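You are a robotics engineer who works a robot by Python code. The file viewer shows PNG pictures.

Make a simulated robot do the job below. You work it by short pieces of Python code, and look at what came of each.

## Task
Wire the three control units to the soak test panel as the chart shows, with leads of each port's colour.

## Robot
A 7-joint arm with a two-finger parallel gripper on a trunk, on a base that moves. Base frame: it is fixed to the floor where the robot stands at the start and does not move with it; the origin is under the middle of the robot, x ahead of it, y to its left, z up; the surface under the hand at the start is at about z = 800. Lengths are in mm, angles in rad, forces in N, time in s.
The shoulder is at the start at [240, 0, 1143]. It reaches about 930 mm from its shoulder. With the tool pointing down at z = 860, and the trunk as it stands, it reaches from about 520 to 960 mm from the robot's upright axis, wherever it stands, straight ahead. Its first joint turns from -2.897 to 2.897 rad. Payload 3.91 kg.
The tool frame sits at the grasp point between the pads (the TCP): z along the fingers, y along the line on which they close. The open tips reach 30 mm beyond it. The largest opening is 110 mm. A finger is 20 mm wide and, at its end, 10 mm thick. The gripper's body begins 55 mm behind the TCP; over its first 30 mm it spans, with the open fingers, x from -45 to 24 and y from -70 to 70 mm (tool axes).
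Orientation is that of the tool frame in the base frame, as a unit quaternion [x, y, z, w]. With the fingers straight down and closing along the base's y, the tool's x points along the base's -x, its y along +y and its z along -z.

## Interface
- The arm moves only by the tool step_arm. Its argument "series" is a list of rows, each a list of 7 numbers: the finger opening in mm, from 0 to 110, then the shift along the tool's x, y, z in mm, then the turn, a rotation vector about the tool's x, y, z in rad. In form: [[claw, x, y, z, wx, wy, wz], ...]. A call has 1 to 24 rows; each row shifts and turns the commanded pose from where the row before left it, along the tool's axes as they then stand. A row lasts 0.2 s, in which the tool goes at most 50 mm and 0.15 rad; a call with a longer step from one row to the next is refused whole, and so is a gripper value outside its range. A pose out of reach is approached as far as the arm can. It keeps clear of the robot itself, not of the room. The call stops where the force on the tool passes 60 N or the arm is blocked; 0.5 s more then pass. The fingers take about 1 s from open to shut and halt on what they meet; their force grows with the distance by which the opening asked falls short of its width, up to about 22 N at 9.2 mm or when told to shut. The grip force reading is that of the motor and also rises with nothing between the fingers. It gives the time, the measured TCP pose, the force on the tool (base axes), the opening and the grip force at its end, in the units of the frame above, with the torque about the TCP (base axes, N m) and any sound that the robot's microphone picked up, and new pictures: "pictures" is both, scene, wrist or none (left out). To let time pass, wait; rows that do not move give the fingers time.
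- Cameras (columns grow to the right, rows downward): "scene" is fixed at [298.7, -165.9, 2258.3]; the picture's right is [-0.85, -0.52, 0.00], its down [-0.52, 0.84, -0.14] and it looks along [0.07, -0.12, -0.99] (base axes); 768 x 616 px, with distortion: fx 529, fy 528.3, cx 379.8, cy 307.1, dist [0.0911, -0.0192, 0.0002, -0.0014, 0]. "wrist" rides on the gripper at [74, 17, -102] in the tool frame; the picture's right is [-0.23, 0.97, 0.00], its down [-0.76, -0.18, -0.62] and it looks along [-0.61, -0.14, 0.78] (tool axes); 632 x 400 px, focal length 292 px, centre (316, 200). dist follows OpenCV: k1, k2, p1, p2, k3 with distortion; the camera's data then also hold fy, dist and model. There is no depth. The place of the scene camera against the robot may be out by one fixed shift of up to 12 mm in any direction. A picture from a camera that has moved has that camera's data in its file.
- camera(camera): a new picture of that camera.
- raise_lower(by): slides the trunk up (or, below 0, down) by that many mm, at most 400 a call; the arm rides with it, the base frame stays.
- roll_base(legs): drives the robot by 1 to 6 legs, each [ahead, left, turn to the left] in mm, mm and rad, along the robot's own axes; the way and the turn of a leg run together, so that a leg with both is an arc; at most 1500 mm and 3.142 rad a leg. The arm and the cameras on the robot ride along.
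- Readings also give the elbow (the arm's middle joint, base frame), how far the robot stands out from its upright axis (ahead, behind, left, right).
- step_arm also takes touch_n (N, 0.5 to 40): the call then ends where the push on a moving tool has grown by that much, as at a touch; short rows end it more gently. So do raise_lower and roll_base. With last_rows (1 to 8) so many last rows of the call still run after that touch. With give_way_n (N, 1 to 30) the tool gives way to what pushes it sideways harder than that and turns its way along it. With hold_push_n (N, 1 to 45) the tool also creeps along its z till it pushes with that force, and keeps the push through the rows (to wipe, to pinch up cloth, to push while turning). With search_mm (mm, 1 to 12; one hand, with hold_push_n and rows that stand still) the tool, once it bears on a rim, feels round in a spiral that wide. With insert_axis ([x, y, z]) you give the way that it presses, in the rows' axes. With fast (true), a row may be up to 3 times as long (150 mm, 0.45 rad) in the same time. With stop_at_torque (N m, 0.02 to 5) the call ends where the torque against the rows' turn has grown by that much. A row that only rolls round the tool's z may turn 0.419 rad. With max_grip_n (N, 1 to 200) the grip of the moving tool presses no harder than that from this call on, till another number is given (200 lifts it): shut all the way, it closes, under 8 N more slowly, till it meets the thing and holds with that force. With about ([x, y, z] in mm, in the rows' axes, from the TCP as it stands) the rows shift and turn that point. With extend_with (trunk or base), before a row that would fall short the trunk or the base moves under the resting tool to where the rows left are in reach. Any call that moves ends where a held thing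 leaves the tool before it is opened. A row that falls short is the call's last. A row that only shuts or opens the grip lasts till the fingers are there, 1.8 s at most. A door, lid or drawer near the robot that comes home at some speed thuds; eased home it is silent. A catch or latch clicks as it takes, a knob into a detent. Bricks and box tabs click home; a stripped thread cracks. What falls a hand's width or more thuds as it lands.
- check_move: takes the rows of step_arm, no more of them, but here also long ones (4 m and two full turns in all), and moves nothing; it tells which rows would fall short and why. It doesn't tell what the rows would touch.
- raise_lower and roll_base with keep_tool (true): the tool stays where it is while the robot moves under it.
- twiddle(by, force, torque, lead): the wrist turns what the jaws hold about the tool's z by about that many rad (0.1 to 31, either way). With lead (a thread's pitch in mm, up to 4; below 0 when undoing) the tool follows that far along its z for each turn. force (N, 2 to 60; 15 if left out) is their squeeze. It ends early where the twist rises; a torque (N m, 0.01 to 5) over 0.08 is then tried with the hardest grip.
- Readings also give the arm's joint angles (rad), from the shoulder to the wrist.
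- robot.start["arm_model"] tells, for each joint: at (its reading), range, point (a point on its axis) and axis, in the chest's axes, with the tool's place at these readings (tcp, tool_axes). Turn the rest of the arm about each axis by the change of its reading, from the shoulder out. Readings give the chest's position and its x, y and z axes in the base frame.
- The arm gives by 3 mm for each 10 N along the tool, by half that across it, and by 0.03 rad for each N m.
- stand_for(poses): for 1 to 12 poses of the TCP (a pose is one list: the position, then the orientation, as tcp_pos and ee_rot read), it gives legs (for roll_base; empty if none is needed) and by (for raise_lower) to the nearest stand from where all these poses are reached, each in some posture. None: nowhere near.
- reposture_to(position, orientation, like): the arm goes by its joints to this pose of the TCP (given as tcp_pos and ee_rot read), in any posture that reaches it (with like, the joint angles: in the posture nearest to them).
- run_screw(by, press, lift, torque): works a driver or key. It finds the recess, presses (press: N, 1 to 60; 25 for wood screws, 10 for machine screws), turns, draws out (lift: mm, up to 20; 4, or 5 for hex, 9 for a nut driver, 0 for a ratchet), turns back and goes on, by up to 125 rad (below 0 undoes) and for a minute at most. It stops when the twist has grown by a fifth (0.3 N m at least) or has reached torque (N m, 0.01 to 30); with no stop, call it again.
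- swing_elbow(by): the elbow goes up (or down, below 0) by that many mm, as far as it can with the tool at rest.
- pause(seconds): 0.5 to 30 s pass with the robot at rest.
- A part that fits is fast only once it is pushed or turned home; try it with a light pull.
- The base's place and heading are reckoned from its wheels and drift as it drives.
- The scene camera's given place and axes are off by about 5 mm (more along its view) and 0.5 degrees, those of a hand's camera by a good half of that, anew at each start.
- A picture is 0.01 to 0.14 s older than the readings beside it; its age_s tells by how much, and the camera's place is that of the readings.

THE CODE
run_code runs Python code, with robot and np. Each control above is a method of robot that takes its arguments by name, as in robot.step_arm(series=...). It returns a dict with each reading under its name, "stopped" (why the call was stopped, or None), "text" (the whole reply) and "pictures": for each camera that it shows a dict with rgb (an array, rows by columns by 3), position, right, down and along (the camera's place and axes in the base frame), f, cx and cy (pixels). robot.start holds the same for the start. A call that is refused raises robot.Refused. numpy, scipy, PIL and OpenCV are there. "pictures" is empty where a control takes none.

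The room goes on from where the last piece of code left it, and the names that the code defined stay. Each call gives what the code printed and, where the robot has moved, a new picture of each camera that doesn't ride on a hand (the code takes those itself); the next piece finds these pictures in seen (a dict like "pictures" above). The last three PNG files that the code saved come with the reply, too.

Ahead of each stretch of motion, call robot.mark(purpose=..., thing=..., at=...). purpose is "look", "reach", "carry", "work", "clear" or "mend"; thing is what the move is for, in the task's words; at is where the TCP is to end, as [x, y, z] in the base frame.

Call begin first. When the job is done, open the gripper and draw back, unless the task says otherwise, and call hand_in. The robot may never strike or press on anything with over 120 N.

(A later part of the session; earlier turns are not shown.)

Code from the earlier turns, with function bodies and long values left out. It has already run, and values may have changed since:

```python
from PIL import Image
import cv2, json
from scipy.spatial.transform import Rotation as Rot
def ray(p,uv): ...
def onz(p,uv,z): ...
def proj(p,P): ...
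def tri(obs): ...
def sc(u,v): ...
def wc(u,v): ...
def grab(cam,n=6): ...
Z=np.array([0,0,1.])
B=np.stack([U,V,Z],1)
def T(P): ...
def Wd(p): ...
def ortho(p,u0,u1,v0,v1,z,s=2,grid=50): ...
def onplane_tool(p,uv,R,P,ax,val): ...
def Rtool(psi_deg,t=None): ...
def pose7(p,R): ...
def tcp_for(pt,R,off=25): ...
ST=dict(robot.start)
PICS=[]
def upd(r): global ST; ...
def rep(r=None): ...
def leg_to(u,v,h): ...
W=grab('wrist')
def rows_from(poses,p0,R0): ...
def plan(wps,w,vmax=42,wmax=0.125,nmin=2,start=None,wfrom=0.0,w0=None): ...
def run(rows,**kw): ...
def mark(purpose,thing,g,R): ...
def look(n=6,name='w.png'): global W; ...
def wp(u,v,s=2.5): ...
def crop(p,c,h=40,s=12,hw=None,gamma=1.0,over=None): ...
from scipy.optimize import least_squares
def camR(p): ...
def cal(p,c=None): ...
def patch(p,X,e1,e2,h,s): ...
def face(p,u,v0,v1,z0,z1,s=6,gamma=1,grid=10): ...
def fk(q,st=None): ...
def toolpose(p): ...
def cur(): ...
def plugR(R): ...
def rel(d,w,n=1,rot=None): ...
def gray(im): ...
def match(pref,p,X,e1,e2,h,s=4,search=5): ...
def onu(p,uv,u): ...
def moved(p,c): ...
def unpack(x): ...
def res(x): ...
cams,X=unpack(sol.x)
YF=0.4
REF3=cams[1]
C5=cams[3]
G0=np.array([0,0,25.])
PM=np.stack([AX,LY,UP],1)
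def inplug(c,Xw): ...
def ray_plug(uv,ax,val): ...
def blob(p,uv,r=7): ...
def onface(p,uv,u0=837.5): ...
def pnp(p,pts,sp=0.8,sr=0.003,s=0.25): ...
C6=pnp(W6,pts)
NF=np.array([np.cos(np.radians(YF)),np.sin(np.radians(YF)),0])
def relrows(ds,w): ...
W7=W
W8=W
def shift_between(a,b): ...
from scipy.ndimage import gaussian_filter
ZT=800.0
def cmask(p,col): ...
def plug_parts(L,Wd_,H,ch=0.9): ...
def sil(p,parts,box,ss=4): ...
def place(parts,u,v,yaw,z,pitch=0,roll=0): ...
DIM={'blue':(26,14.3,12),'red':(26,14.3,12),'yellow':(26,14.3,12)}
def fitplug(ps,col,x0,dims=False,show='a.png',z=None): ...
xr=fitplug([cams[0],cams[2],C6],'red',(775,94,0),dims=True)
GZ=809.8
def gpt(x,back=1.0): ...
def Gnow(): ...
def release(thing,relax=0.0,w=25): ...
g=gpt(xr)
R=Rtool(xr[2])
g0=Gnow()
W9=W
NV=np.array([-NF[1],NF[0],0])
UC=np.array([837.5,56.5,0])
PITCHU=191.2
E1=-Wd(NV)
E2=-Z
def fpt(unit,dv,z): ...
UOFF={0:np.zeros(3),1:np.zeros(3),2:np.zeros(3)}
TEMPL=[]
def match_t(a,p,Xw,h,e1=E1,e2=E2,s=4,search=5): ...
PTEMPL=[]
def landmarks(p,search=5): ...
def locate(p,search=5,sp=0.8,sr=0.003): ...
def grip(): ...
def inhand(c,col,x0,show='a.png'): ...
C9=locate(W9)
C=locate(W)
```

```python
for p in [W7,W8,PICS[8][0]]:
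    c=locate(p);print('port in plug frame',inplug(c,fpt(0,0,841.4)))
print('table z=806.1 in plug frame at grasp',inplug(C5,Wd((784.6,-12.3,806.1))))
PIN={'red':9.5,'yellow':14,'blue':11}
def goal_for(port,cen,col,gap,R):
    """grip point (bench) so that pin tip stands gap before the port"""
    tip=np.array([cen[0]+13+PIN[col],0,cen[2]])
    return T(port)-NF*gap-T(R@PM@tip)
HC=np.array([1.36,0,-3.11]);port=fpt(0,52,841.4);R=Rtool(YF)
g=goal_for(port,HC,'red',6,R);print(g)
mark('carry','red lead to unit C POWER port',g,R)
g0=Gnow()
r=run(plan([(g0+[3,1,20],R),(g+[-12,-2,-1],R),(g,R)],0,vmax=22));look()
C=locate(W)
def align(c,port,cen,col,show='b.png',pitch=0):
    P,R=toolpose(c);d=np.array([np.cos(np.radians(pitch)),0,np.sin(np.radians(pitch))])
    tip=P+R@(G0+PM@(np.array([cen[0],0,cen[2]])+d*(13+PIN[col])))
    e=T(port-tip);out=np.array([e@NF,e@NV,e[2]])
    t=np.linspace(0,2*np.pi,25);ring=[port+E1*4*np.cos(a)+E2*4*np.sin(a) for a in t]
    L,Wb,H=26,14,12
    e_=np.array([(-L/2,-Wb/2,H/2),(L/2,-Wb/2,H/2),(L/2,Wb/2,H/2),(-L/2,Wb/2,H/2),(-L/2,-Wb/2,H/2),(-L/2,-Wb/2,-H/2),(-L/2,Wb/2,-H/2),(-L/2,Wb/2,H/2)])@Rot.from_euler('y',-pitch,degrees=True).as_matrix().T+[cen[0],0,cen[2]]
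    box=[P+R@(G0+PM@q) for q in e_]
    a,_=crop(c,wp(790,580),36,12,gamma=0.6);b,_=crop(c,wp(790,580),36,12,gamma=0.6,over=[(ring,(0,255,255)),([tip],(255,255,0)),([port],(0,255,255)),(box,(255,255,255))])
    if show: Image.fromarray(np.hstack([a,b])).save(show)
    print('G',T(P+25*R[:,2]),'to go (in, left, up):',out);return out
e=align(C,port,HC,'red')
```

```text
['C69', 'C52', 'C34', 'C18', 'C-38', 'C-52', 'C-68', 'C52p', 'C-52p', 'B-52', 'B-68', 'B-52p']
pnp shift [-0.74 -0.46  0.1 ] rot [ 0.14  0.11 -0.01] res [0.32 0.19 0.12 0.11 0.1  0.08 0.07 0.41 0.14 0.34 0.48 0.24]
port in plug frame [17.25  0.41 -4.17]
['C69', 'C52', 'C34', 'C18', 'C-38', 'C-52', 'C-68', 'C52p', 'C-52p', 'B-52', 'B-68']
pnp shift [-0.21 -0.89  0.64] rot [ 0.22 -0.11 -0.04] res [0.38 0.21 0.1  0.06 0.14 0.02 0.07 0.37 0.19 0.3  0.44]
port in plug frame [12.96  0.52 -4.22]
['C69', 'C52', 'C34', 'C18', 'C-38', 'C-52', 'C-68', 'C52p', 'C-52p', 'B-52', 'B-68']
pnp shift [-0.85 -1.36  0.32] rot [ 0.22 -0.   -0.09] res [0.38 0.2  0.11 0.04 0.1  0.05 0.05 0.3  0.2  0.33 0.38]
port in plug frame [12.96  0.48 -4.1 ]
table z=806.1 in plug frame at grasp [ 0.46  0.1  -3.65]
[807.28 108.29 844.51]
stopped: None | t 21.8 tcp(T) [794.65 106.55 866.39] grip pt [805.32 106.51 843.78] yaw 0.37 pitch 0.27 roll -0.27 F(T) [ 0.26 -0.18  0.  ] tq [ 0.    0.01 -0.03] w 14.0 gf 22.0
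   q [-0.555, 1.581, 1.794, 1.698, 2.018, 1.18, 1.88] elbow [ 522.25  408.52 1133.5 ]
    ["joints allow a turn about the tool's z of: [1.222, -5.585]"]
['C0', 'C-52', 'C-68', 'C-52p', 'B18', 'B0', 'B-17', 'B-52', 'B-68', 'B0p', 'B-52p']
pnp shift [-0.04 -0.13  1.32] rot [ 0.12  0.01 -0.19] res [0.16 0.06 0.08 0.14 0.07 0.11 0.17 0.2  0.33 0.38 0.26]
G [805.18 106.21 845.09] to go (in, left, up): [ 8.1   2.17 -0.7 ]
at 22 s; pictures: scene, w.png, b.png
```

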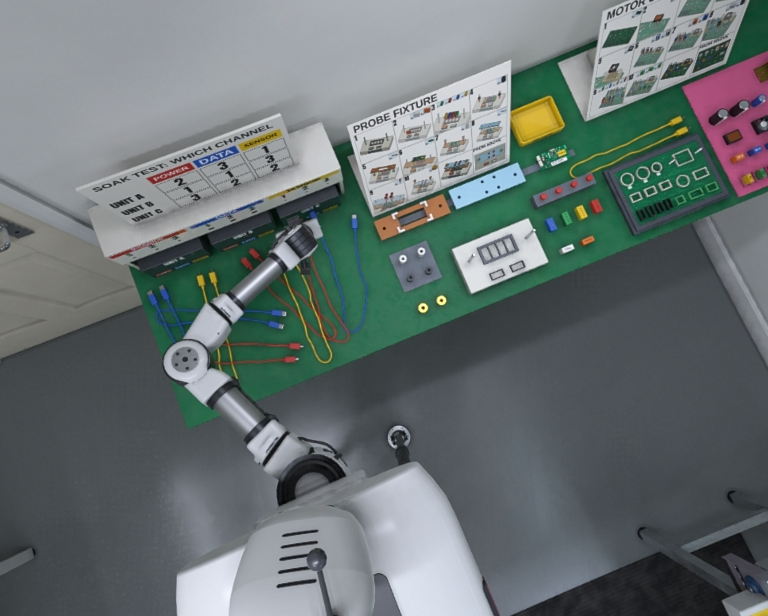

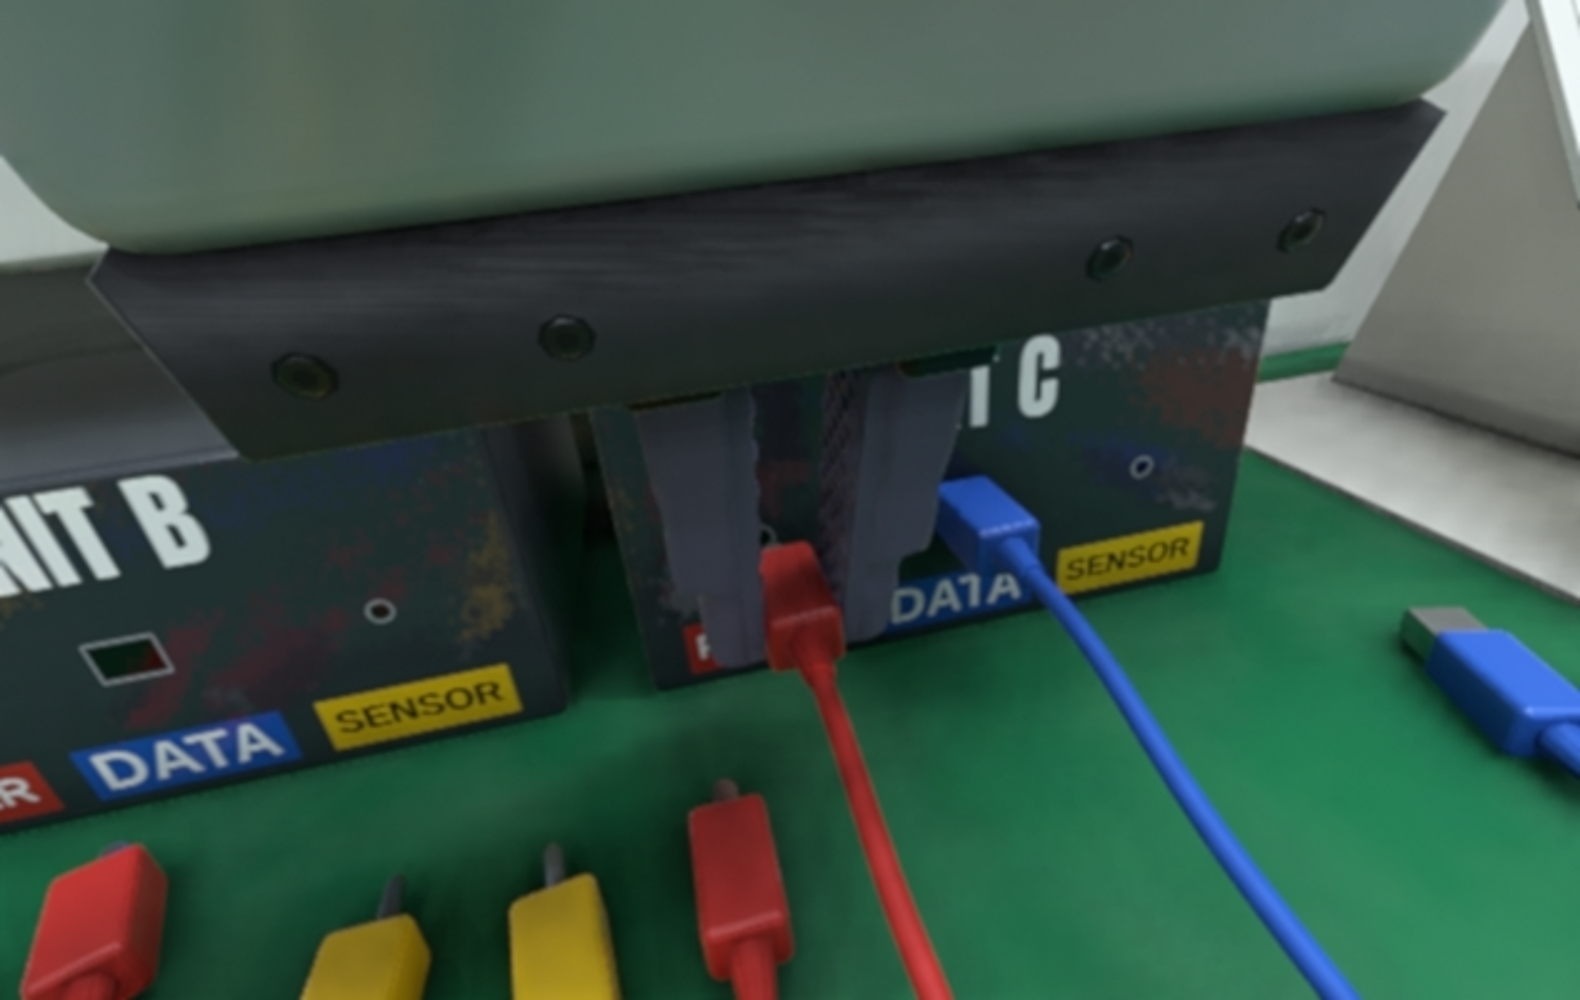

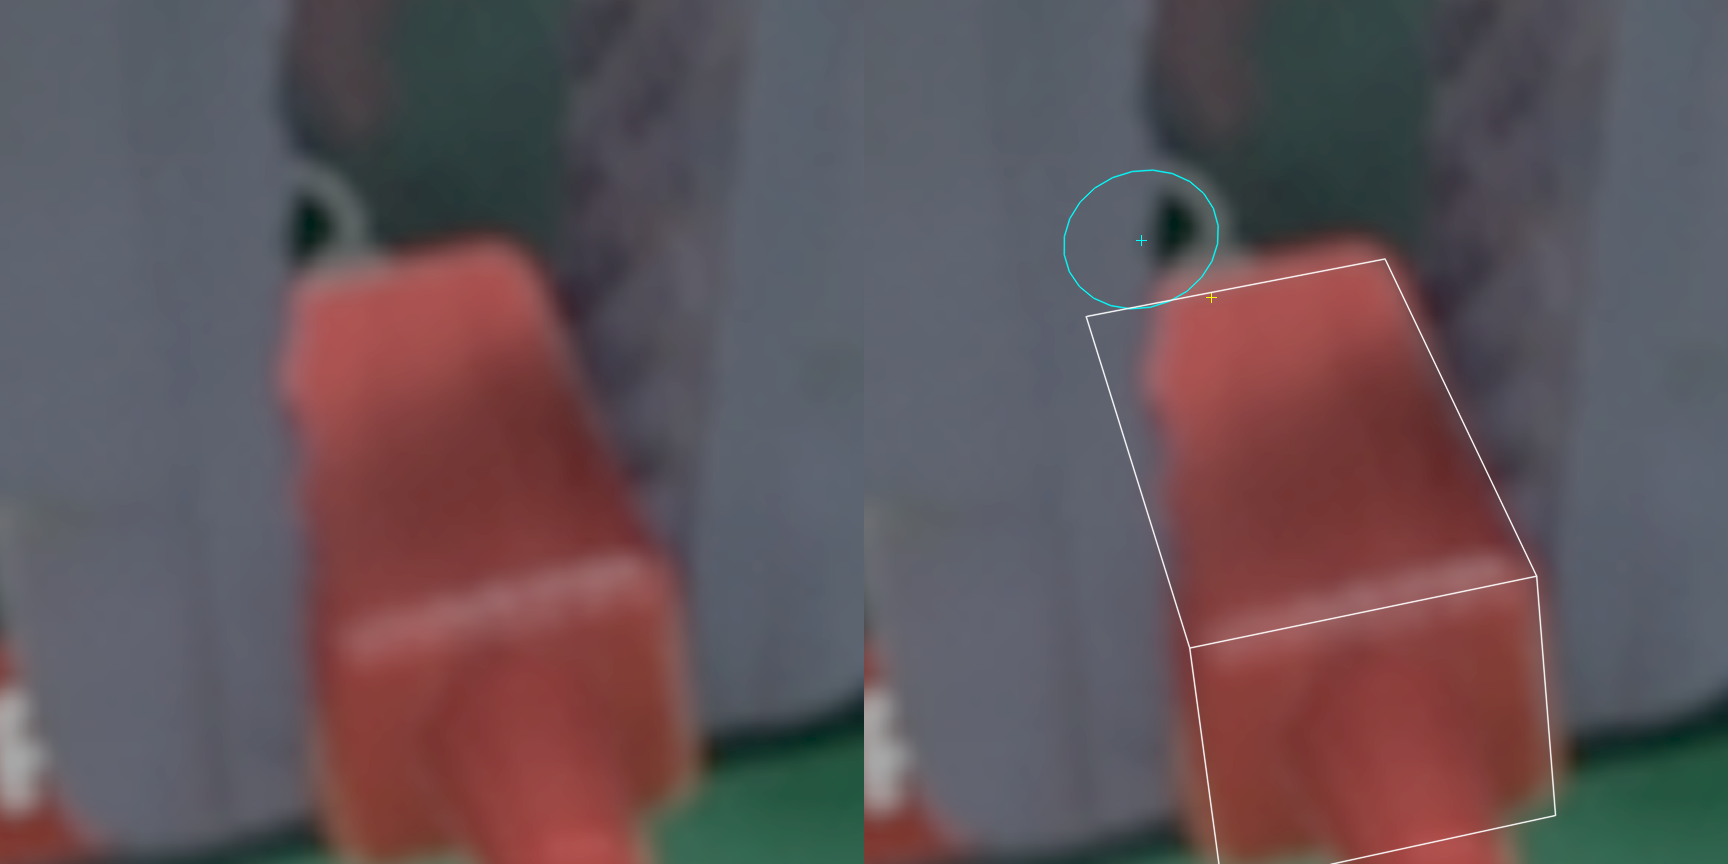

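```python
ZT=799.5;ZC=805.65;YB=0.4
def inhand(c,col,x0,show='a.png'):
    x=fitplug([c],col,x0,show=show);P,R=toolpose(c)
    cen=inplug(c,Wd((x[0],x[1],ZC)));a=PM.T@R.T@Wd((np.cos(np.radians(x[2])),np.sin(np.radians(x[2])),0))
    pit=np.degrees(np.arcsin(a[2]))
    print('G',T(P+25*R[:,2]),'in hand centre',cen,'yaw %.2f pitch %.2f'%(np.degrees(np.arctan2(a[1],a[0])),pit));return cen,pit
def align(c,port,cen,col,show='b.png',pitch=0,yb=None):
    P,R=toolpose(c);d=np.array([np.cos(np.radians(pitch)),0,np.sin(np.radians(pitch))]);c0=np.array([cen[0],YB if yb is None else yb,cen[2]])
    tip=P+R@(G0+PM@(c0+d*(13+PIN[col])))
    e=T(port-tip);out=np.array([e@NF,e@NV,e[2]])
    t=np.linspace(0,2*np.pi,25)
    if col=='blue': ring=[port+E1*6.75*a+E2*4.9*b for a,b in [(-1,-1),(1,-1),(1,1),(-1,1),(-1,-1)]]
    else: rr={'red':3.7,'yellow':2.7}[col];ring=[port+E1*rr*np.cos(a)+E2*rr*np.sin(a) for a in t]
    L,Wb,H=26,14,12;Mp=Rot.from_euler('y',-pitch,degrees=True).as_matrix().T
    def w_(q): return [P+R@(G0+PM@k) for k in np.array(q)@Mp+c0]
    box=w_([(-L/2,-Wb/2,H/2),(L/2,-Wb/2,H/2),(L/2,Wb/2,H/2),(-L/2,Wb/2,H/2),(-L/2,-Wb/2,H/2),(-L/2,-Wb/2,-H/2),(-L/2,Wb/2,-H/2),(-L/2,Wb/2,H/2)])
    xx=13+PIN[col]
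    if col=='blue': pin=w_([(xx,5.9*a,4.1*b) for a,b in [(-1,-1),(1,-1),(1,1),(-1,1),(-1,-1)]])
    else: rr={'red':2.75,'yellow':1.75}[col];pin=w_([(xx,rr*np.cos(a),rr*np.sin(a)) for a in t])
    a,_=crop(c,wp(790,580),36,12,gamma=0.6,hw=28);b,_=crop(c,wp(790,580),36,12,gamma=0.6,hw=28,over=[(ring,(0,255,255)),(pin,(255,255,0)),(box,(255,255,255))])
    if show: Image.fromarray(np.hstack([a,b])).save(show)
    print('G',T(P+25*R[:,2]),'to go (in, left, up):',out);return out
HC,HP=inhand(C9,'red',xr[:3],show=None)
e=align(C,port,HC,'red',pitch=HP)
def vec(e): return NF*e[0]+NV*e[1]+np.array([0,0,e[2]])
d=vec([e[0]-2.2,e[1],e[2]])
r=run(relrows([d*0.6,d*0.4],0));look(name=None);C=locate(W);e=align(C,port,HC,'red',pitch=HP)
```

```text
red [776.51  92.46  -0.05]
G [774.55  92.02 809.21] in hand centre [ 1.98  0.41 -3.56] yaw -0.79 pitch 0.21
G [805.18 106.21 845.09] to go (in, left, up): [ 7.48  1.77 -0.34]
stopped: None | t 22.7 tcp(T) [799.48 108.94 867.13] grip pt [810.09 108.91 844.49] yaw 0.27 pitch 0.10 roll -0.22 F(T) [-0.38 -0.15 -1.2 ] tq [-0.02 -0.03  0.01] w 14.0 gf 21.4
   q [-0.553, 1.581, 1.794, 1.681, 2.012, 1.173, 1.895] elbow [ 522.24  408.88 1130.7 ]
    ["joints allow a turn about the tool's z of: [1.222, -5.585]"]
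['C0', 'C-52', 'C-68', 'C-52p', 'B18', 'B0', 'B-17', 'B-52', 'B-68', 'B0p', 'B-52p']
pnp shift [ 0.18 -0.21  0.44] rot [ 0.08 -0.04 -0.11] res [0.15 0.07 0.04 0.14 0.03 0.08 0.16 0.22 0.31 0.35 0.24]
G [810.3  108.57 845.  ] to go (in, left, up): [ 2.35 -0.54 -0.18]
at 23 s; pictures: scene, b.png
```

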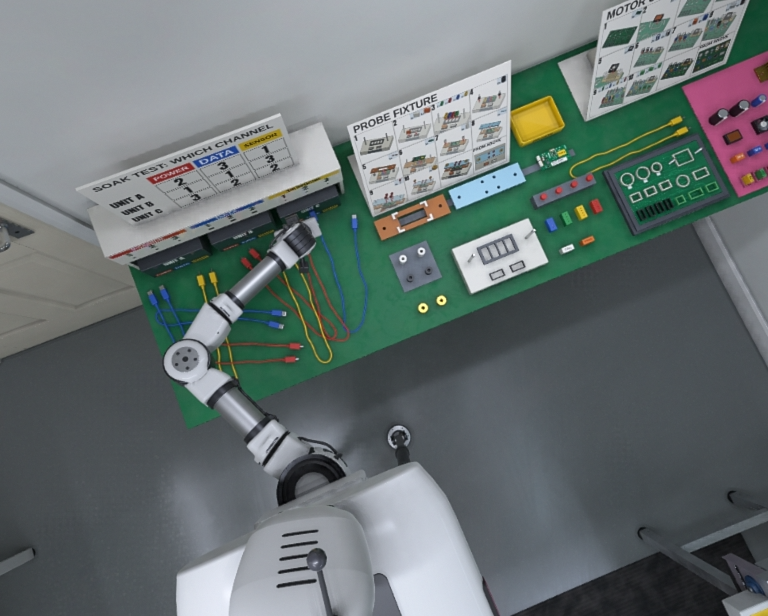

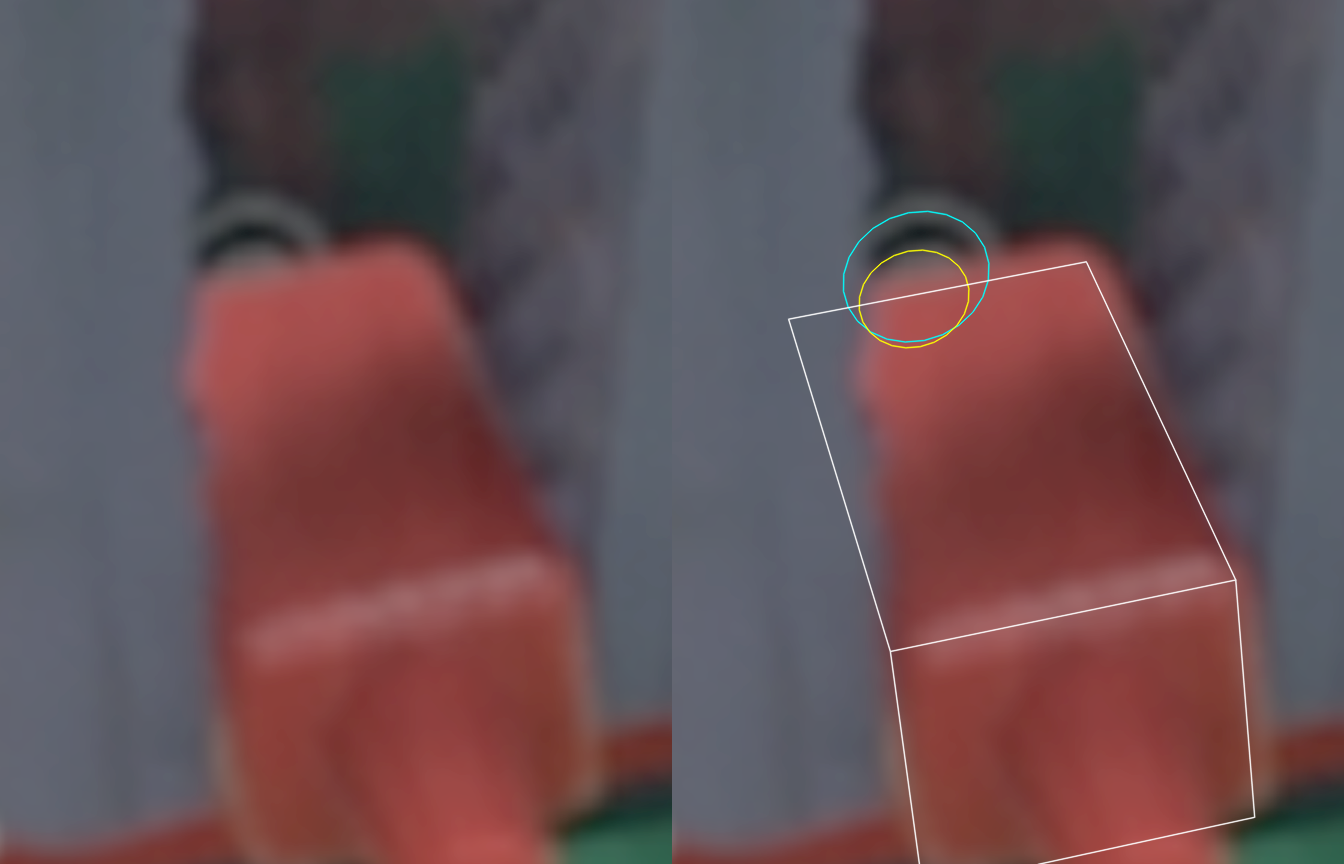

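```python
def push(e,col,thing,over=5.5,touch=20):
    tot=e[0]+PIN[col]+over;first=min(1.2,max(e[0]-1,0.3))
    n=int(np.ceil((tot-first)/2.6))
    mark('work',thing,Gnow()+vec([e[0]+PIN[col],e[1],e[2]]),cur()[1])
    r=run(relrows([vec([first,e[1],e[2]])]+[NF*(tot-first)/n]*n,0),touch_n=touch);return r
def seat(port,cen,name=None):
    look(name=name);c=locate(W);q=inplug(c,port);print('port in plug frame',q,' body-to-face gap %.2f'%(q[0]-cen[0]-13));return c
r=push([2.35,-0.2,-0.1],'red','red plug into unit C POWER port');C=seat(port,HC,'w.png')
```

```text
stopped: None | t 24.5 tcp(T) [812.5  108.98 865.86] grip pt [822.8  109.07 843.08] yaw 0.18 pitch -0.65 roll 0.15 F(T) [-15.09   0.55  -1.3 ] tq [0.03 0.33 0.1 ] w 14.0 gf 21.8
   q [-0.527, 1.578, 1.792, 1.618, 1.983, 1.169, 1.941] elbow [ 524.37  398.94 1131.  ]
    ["joints allow a turn about the tool's z of: [1.047, -5.585]", 'heard: snap']
['C69', 'C18', 'C0', 'C-52', 'C-68', 'C-52p', 'B0', 'B-17', 'B-52', 'B-68', 'B-52p']
pnp shift [-0.55 -1.08  1.28] rot [ 0.11 -0.05 -0.06] res [0.47 0.12 0.06 0.05 0.05 0.14 0.07 0.11 0.22 0.35 0.16]
port in plug frame [14.86  0.41 -2.87]  body-to-face gap -0.11
at 25 s; pictures: scene, w.png
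```

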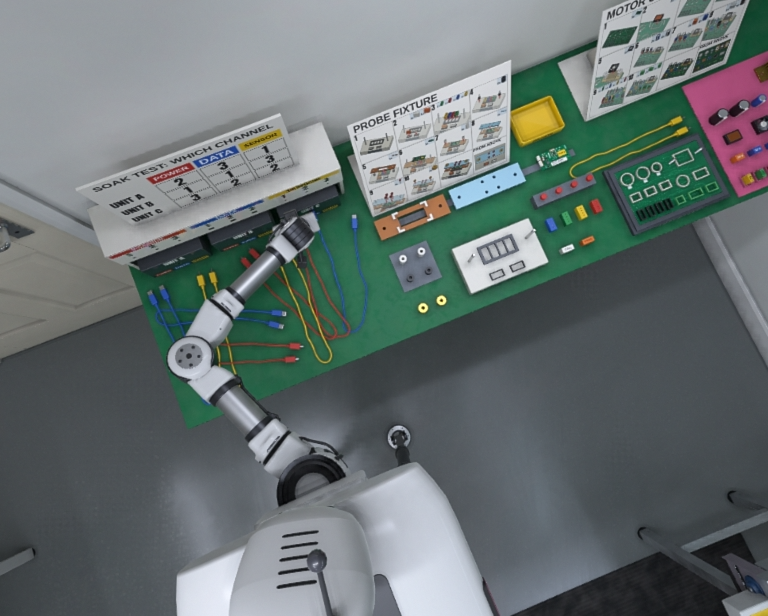

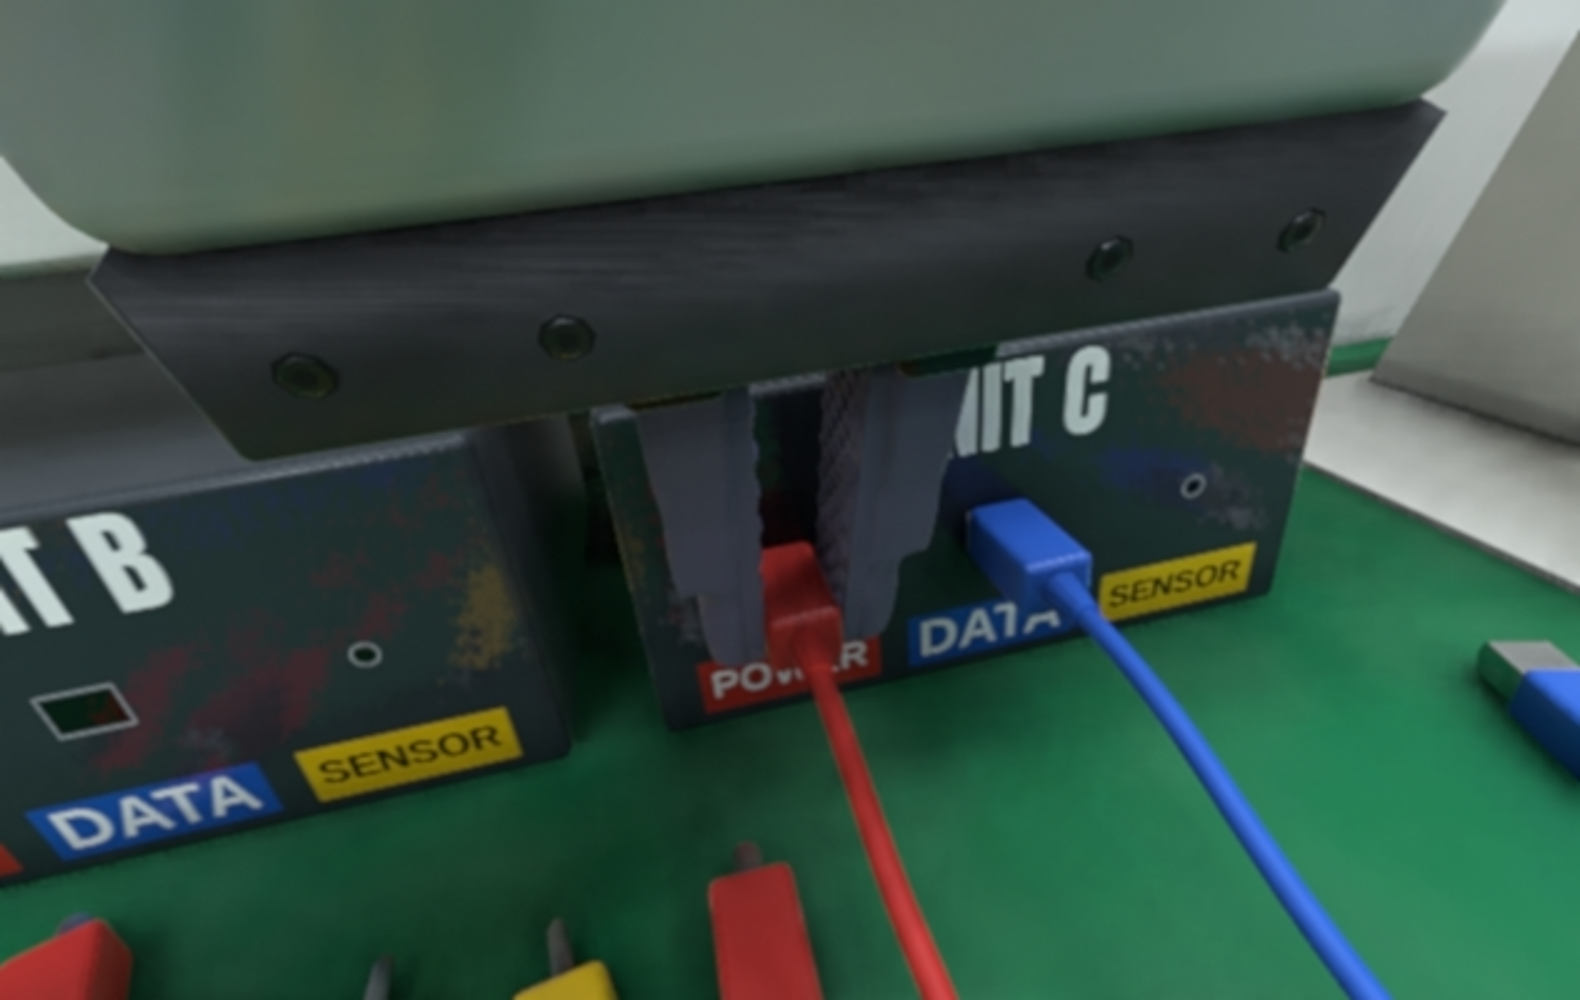

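```python
def inhand(c,col,x0,show='a.png'):
    x=fitplug([c],col,x0,show=show);P,R=toolpose(c)
    cen=inplug(c,Wd((x[0],x[1],ZC)))+[0.4,0,0.3];a=PM.T@R.T@Wd((np.cos(np.radians(x[2])),np.sin(np.radians(x[2])),0))
    pit=np.degrees(np.arcsin(a[2]))
    print('G',T(P+25*R[:,2]),'in hand centre',cen,'yaw %.2f pitch %.2f'%(np.degrees(np.arctan2(a[1],a[0])),pit));return cen,pit
def pull(port,cen,extra=1.6,k=2.6):
    F=-T(ST['ft_force'])@NF;d=max(F,0)/k+extra
    run(relrows([-NF*d*0.6,-NF*d*0.4],0));c=seat(port,cen);F=T(ST['ft_force'])@NF;print('pull force %.1f'%F);return c,F
C,F=pull(port,HC)
xy=fitplug([C9,cams[0]],'yellow',(766,191,1.5))
```

```text
stopped: None | t 25.1 tcp(T) [812.51 108.54 865.99] grip pt [823.2  108.58 843.39] yaw 0.15 pitch 0.32 roll 0.04 F(T) [ 4.18 -1.17 -3.3 ] tq [-0.05  0.01 -0.05] w 14.0 gf 21.7
   q [-0.536, 1.58, 1.796, 1.637, 2.004, 1.162, 1.922] elbow [ 527.56  402.73 1130.4 ]
    ["joints allow a turn about the tool's z of: [1.222, -5.585]"]
['C69', 'C18', 'C0', 'C-52', 'C-68', 'C-52p', 'B0', 'B-17', 'B-52', 'B-68', 'B-52p']
pnp shift [-0.95 -0.62  0.9 ] rot [ 0.15  0.04 -0.06] res [0.42 0.13 0.07 0.09 0.01 0.16 0.09 0.11 0.23 0.38 0.13]
port in plug frame [14.95  0.42 -2.84]  body-to-face gap -0.03
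pull force 4.2
yellow [766.37 191.97  -1.13]
at 25 s; pictures: scene, a.png
```

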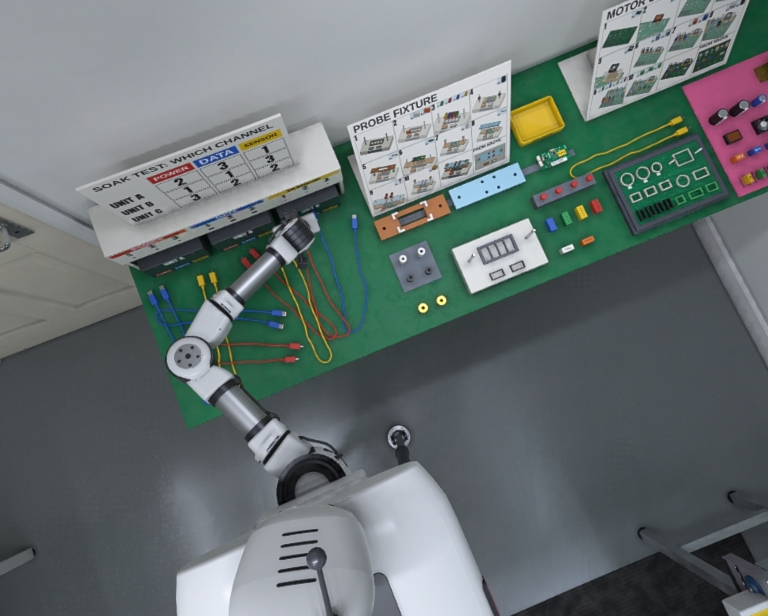

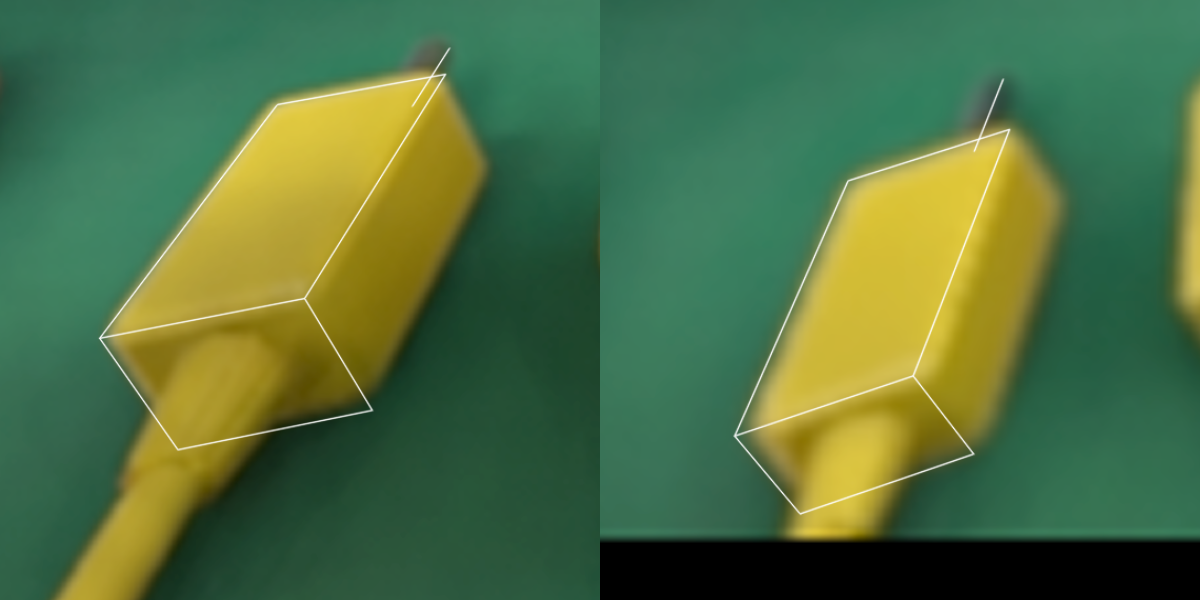

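```python
def release(thing,F=0.0,w=25):
    g=Gnow();mark('clear',thing,g,cur()[1])
    r=upd(robot.step_arm(series=relrows([NF*F/2.6],w)+[[w,0,0,0,0,0,0]]))
    look(3,name=None);return locate(W)
def gof(c):
    P,R=toolpose(c);return T(P+25*R[:,2])
C=release('red plug in unit C POWER port',F)
xy[2]=0.3
g=gpt(xy);R=Rtool(xy[2]);g0=gof(C)
mark('reach','yellow lead for unit B',g,R)
r=run(plan([(g0+[-10,0,22],Rtool(YF)),((780,170,862),R),(g+[0,0,22],R),(g,R)],25,vmax=30,start=toolpose(C)));look()
CG=locate(W);HC,HP=inhand(CG,'yellow',xy[:3])
```

```text
['C69', 'C18', 'C0', 'C-52', 'C-68', 'C-52p', 'B0', 'B-17', 'B-52', 'B-68', 'B-52p']
pnp shift [-1.11 -0.87  1.05] rot [ 0.16  0.03 -0.05] res [0.39 0.13 0.06 0.08 0.05 0.3  0.1  0.14 0.23 0.35 0.14]
stopped: None | t 28.0 tcp(T) [756.   192.11 831.98] grip pt [766.56 192.31 809.32] yaw 0.62 pitch -0.01 roll 0.22 F(T) [-0.32 -0.23  0.2 ] tq [-0.    0.02 -0.02] w 25.4 gf 0.1
   q [-0.787, 1.56, 1.874, 1.876, 2.107, 1.117, 1.888] elbow [ 476.35  475.28 1123.4 ]
    ["joints allow a turn about the tool's z of: [1.396, -5.585]"]
['C34', 'C-17', 'B69', 'B52', 'B34', 'B18', 'B0', 'B-17', 'B-68']
pnp shift [-1.2  -0.91  0.5 ] rot [-0.01 -0.03 -0.28] res [0.29 0.11 0.09 0.05 0.02 0.01 0.06 0.13 0.19]
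yellow [766.07 191.28   0.86]
G [765.32 190.78 809.89] in hand centre [ 1.15  0.48 -3.94] yaw 0.52 pitch -0.02
at 28 s; pictures: scene, w.png, a.png
```

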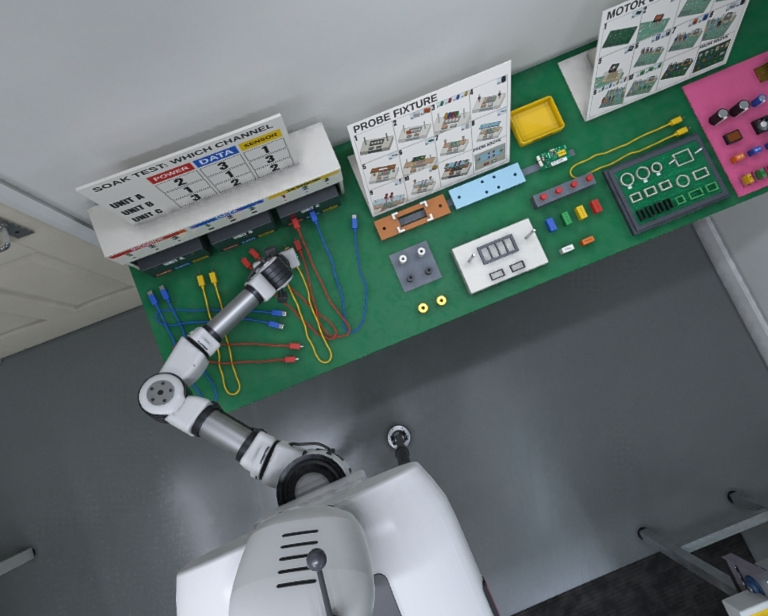

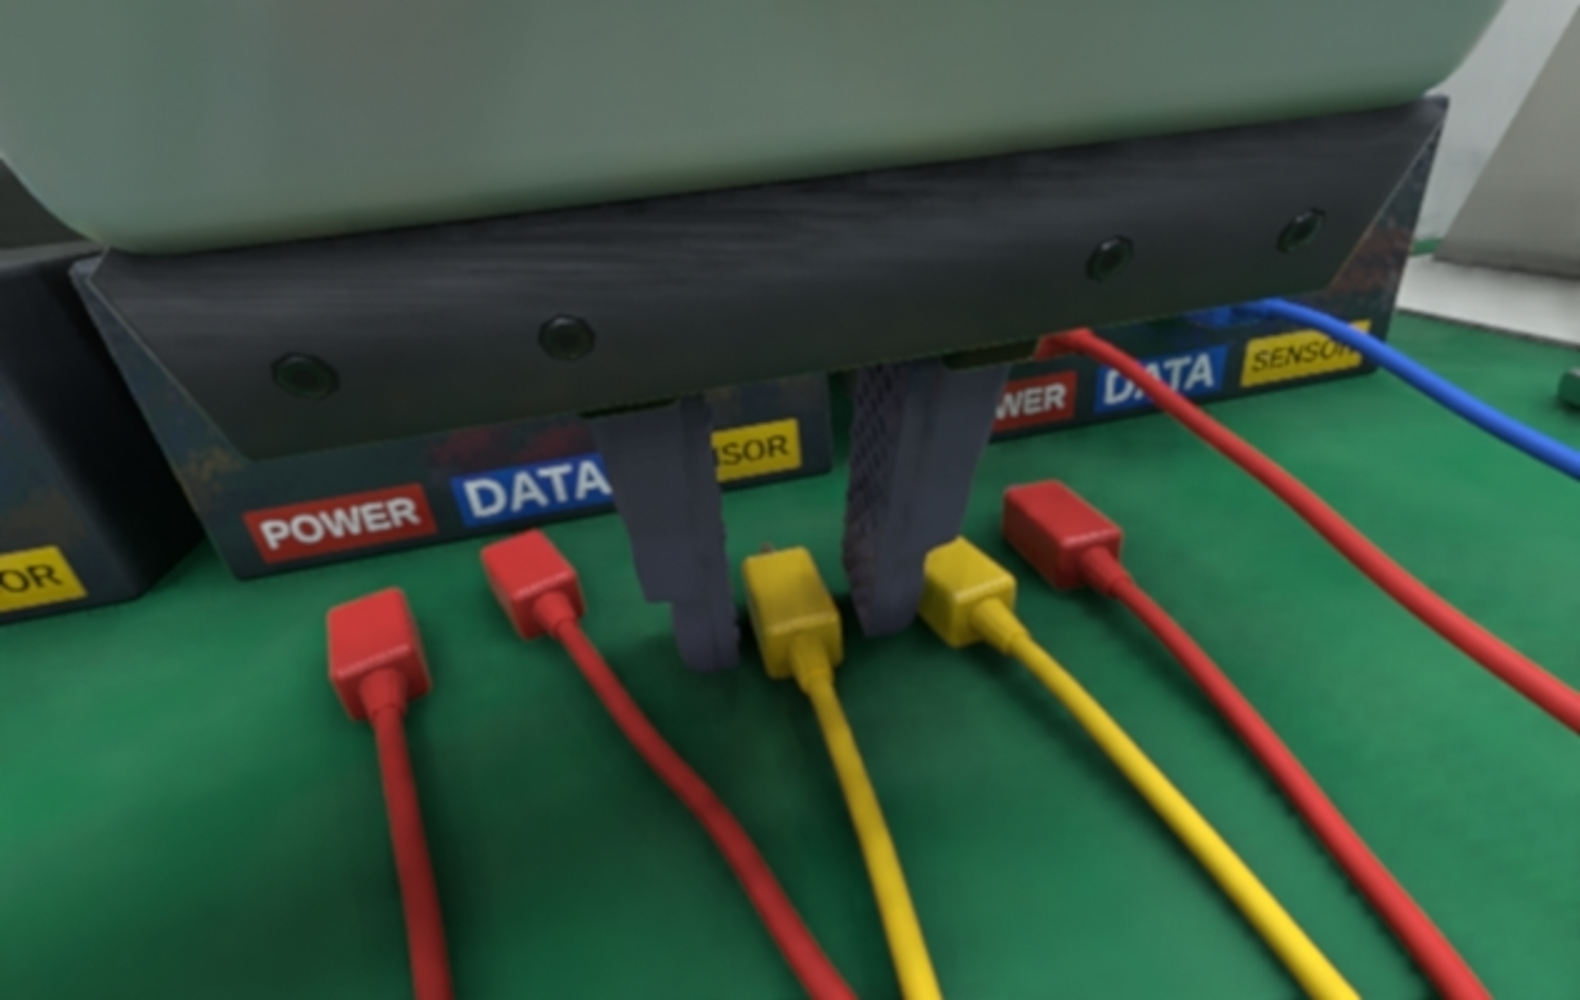

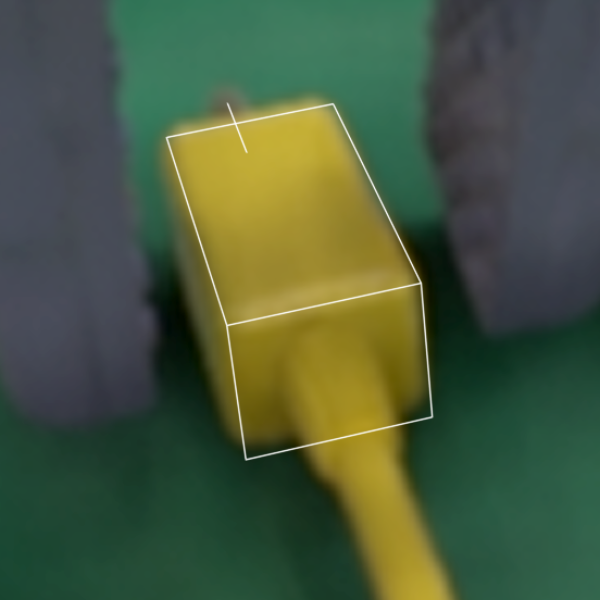

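```python
def shut():
    r=upd(robot.step_arm(series=[[0,0,0,0,0,0,0]]));print('width',r['width'],'grip',r['gripper_force'],'F',T(r['ft_force']))
def goal_for(port,cen,col,gap,R):
    tip=np.array([cen[0]+13+PIN[col],YB,cen[2]])
    return T(port)-NF*gap-T(R@PM@tip)
shut()
port=fpt(1,-52,841.3);R=Rtool(YF)
g=goal_for(port,HC,'yellow',4,R);print(g)
mark('carry','yellow lead to unit B SENSOR port',g,R)
g0=gof(CG)
r=run(plan([(g0+[3,0,20],R),(g+[-12,0,-1],R),(g,R)],0,vmax=22,start=toolpose(CG)));look()
C=locate(W);e=align(C,port,HC,'yellow',pitch=HP)
```

```text
width 14.2 grip 22.1 F [ 0.14 -0.02  0.5 ]
[804.38 195.07 845.24]
stopped: None | t 30.2 tcp(T) [795.08 197.42 866.18] grip pt [805.54 197.51 843.47] yaw 0.60 pitch -0.27 roll -0.08 F(T) [ 1.27 -0.56 -0.3 ] tq [-0.01  0.01  0.  ] w 14.2 gf 22.0
   q [-0.749, 1.606, 1.813, 1.754, 1.983, 1.112, 2.007] elbow [ 485.31  469.56 1143.6 ]
    ["joints allow a turn about the tool's z of: [1.047, -5.76]"]
['C69', 'C52', 'C-17', 'C-52p', 'B69', 'B52', 'B34', 'B18', 'B0', 'B-17', 'B52p', 'B0p']
pnp shift [-0.37 -1.21  1.47] rot [ 0.01 -0.04 -0.26] res [0.51 0.4  0.08 0.23 0.04 0.04 0.03 0.08 0.14 0.25 0.16 0.06]
G [805.15 195.75 845.03] to go (in, left, up): [ 3.24 -0.64  0.34]
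at 30 s; pictures: scene, w.png, b.png
```

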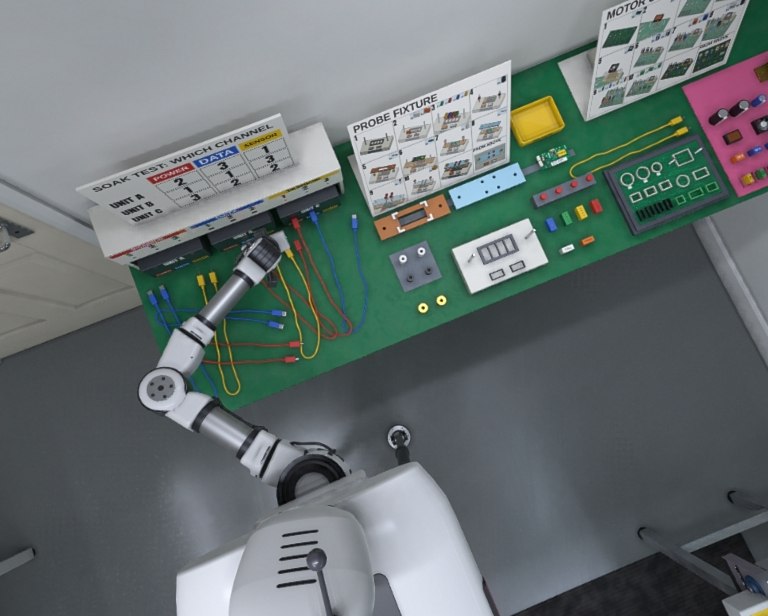

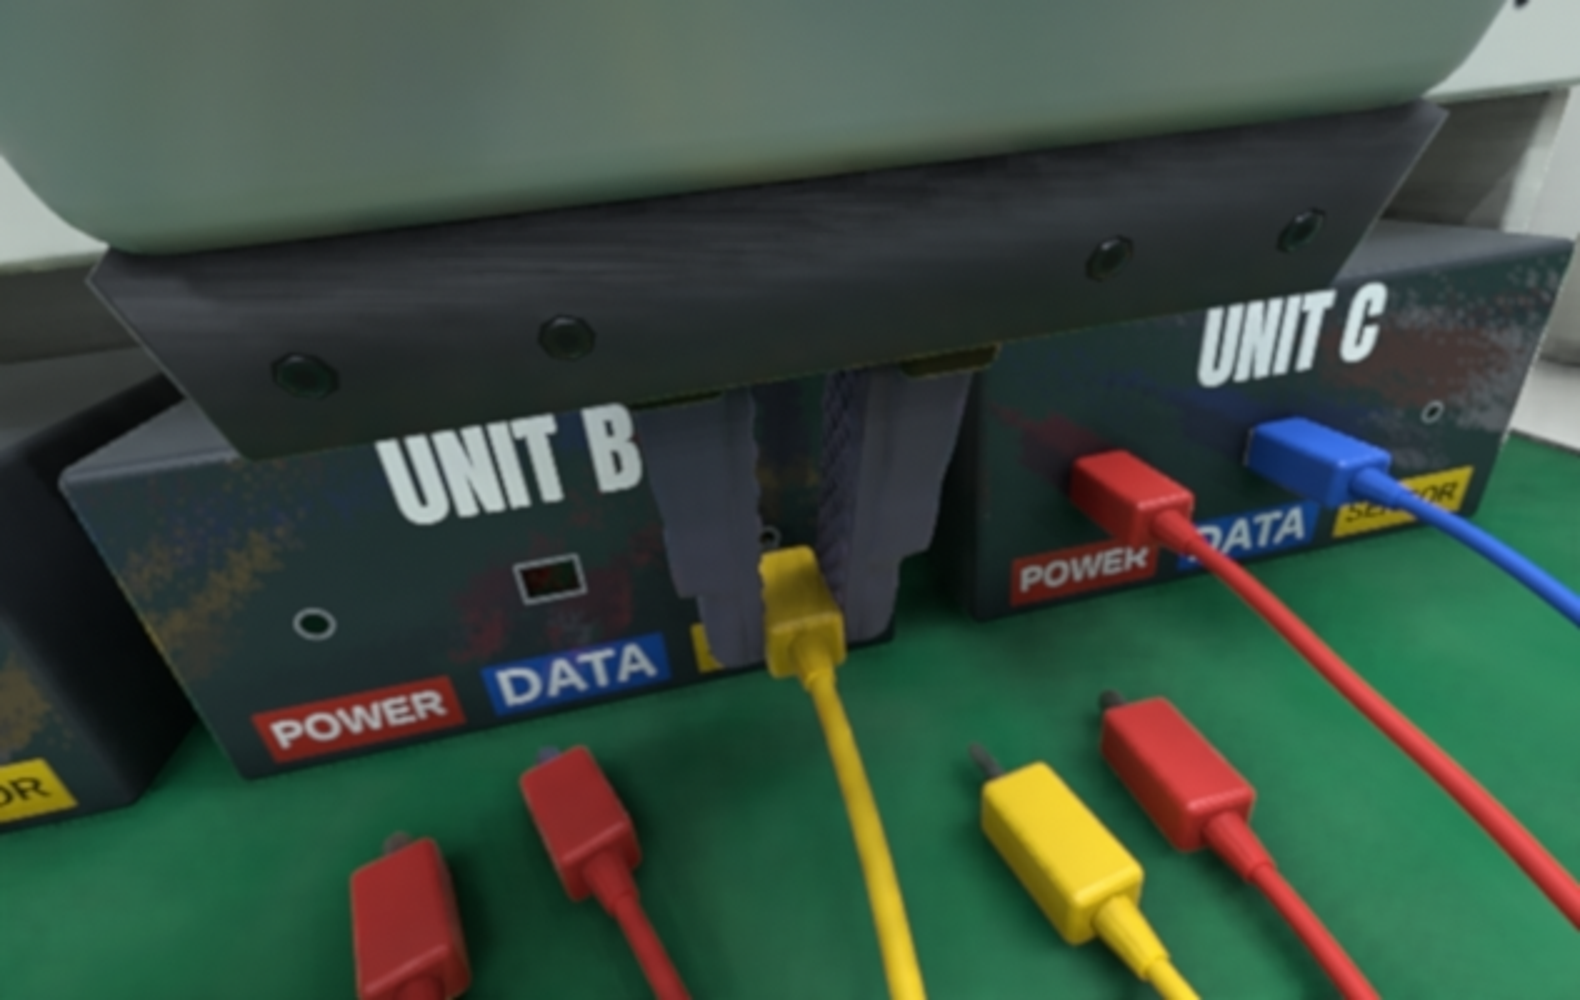

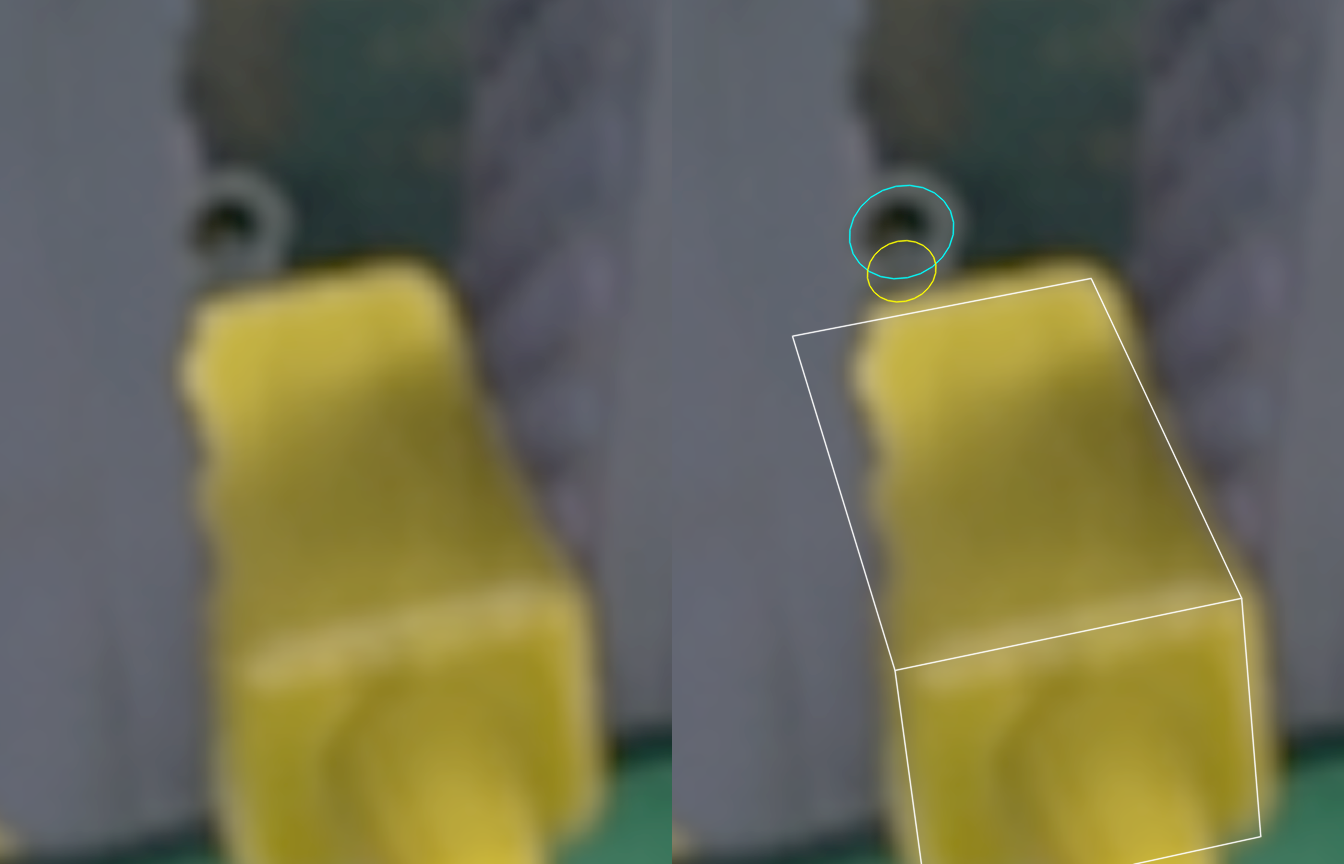

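```python
r=push([3.24,-0.55,0.25],'yellow','yellow plug into unit B SENSOR port');C=seat(port,HC,'w.png')
```

```text
stopped: None | t 32.6 tcp(T) [812.64 196.76 867.25] grip pt [822.79 196.88 844.4 ] yaw 0.76 pitch -1.05 roll -0.03 F(T) [-16.57   2.93   1.5 ] tq [0.06 0.26 0.09] w 14.2 gf 22.6
   q [-0.712, 1.597, 1.805, 1.672, 1.946, 1.112, 2.063] elbow [ 496.64  458.01 1140.2 ]
    ["joints allow a turn about the tool's z of: [1.047, -5.76]", 'heard: snap']
['C69', 'C52', 'C-17', 'C-52p', 'B69', 'B52', 'B34', 'B18', 'B0', 'B-17', 'B52p', 'B0p']
pnp shift [-0.62 -0.92  0.97] rot [ 0.09 -0.   -0.26] res [0.52 0.43 0.08 0.24 0.03 0.03 0.06 0.09 0.14 0.25 0.19 0.03]
port in plug frame [14.5   0.02 -3.79]  body-to-face gap 0.35
at 33 s; pictures: scene, w.png
```

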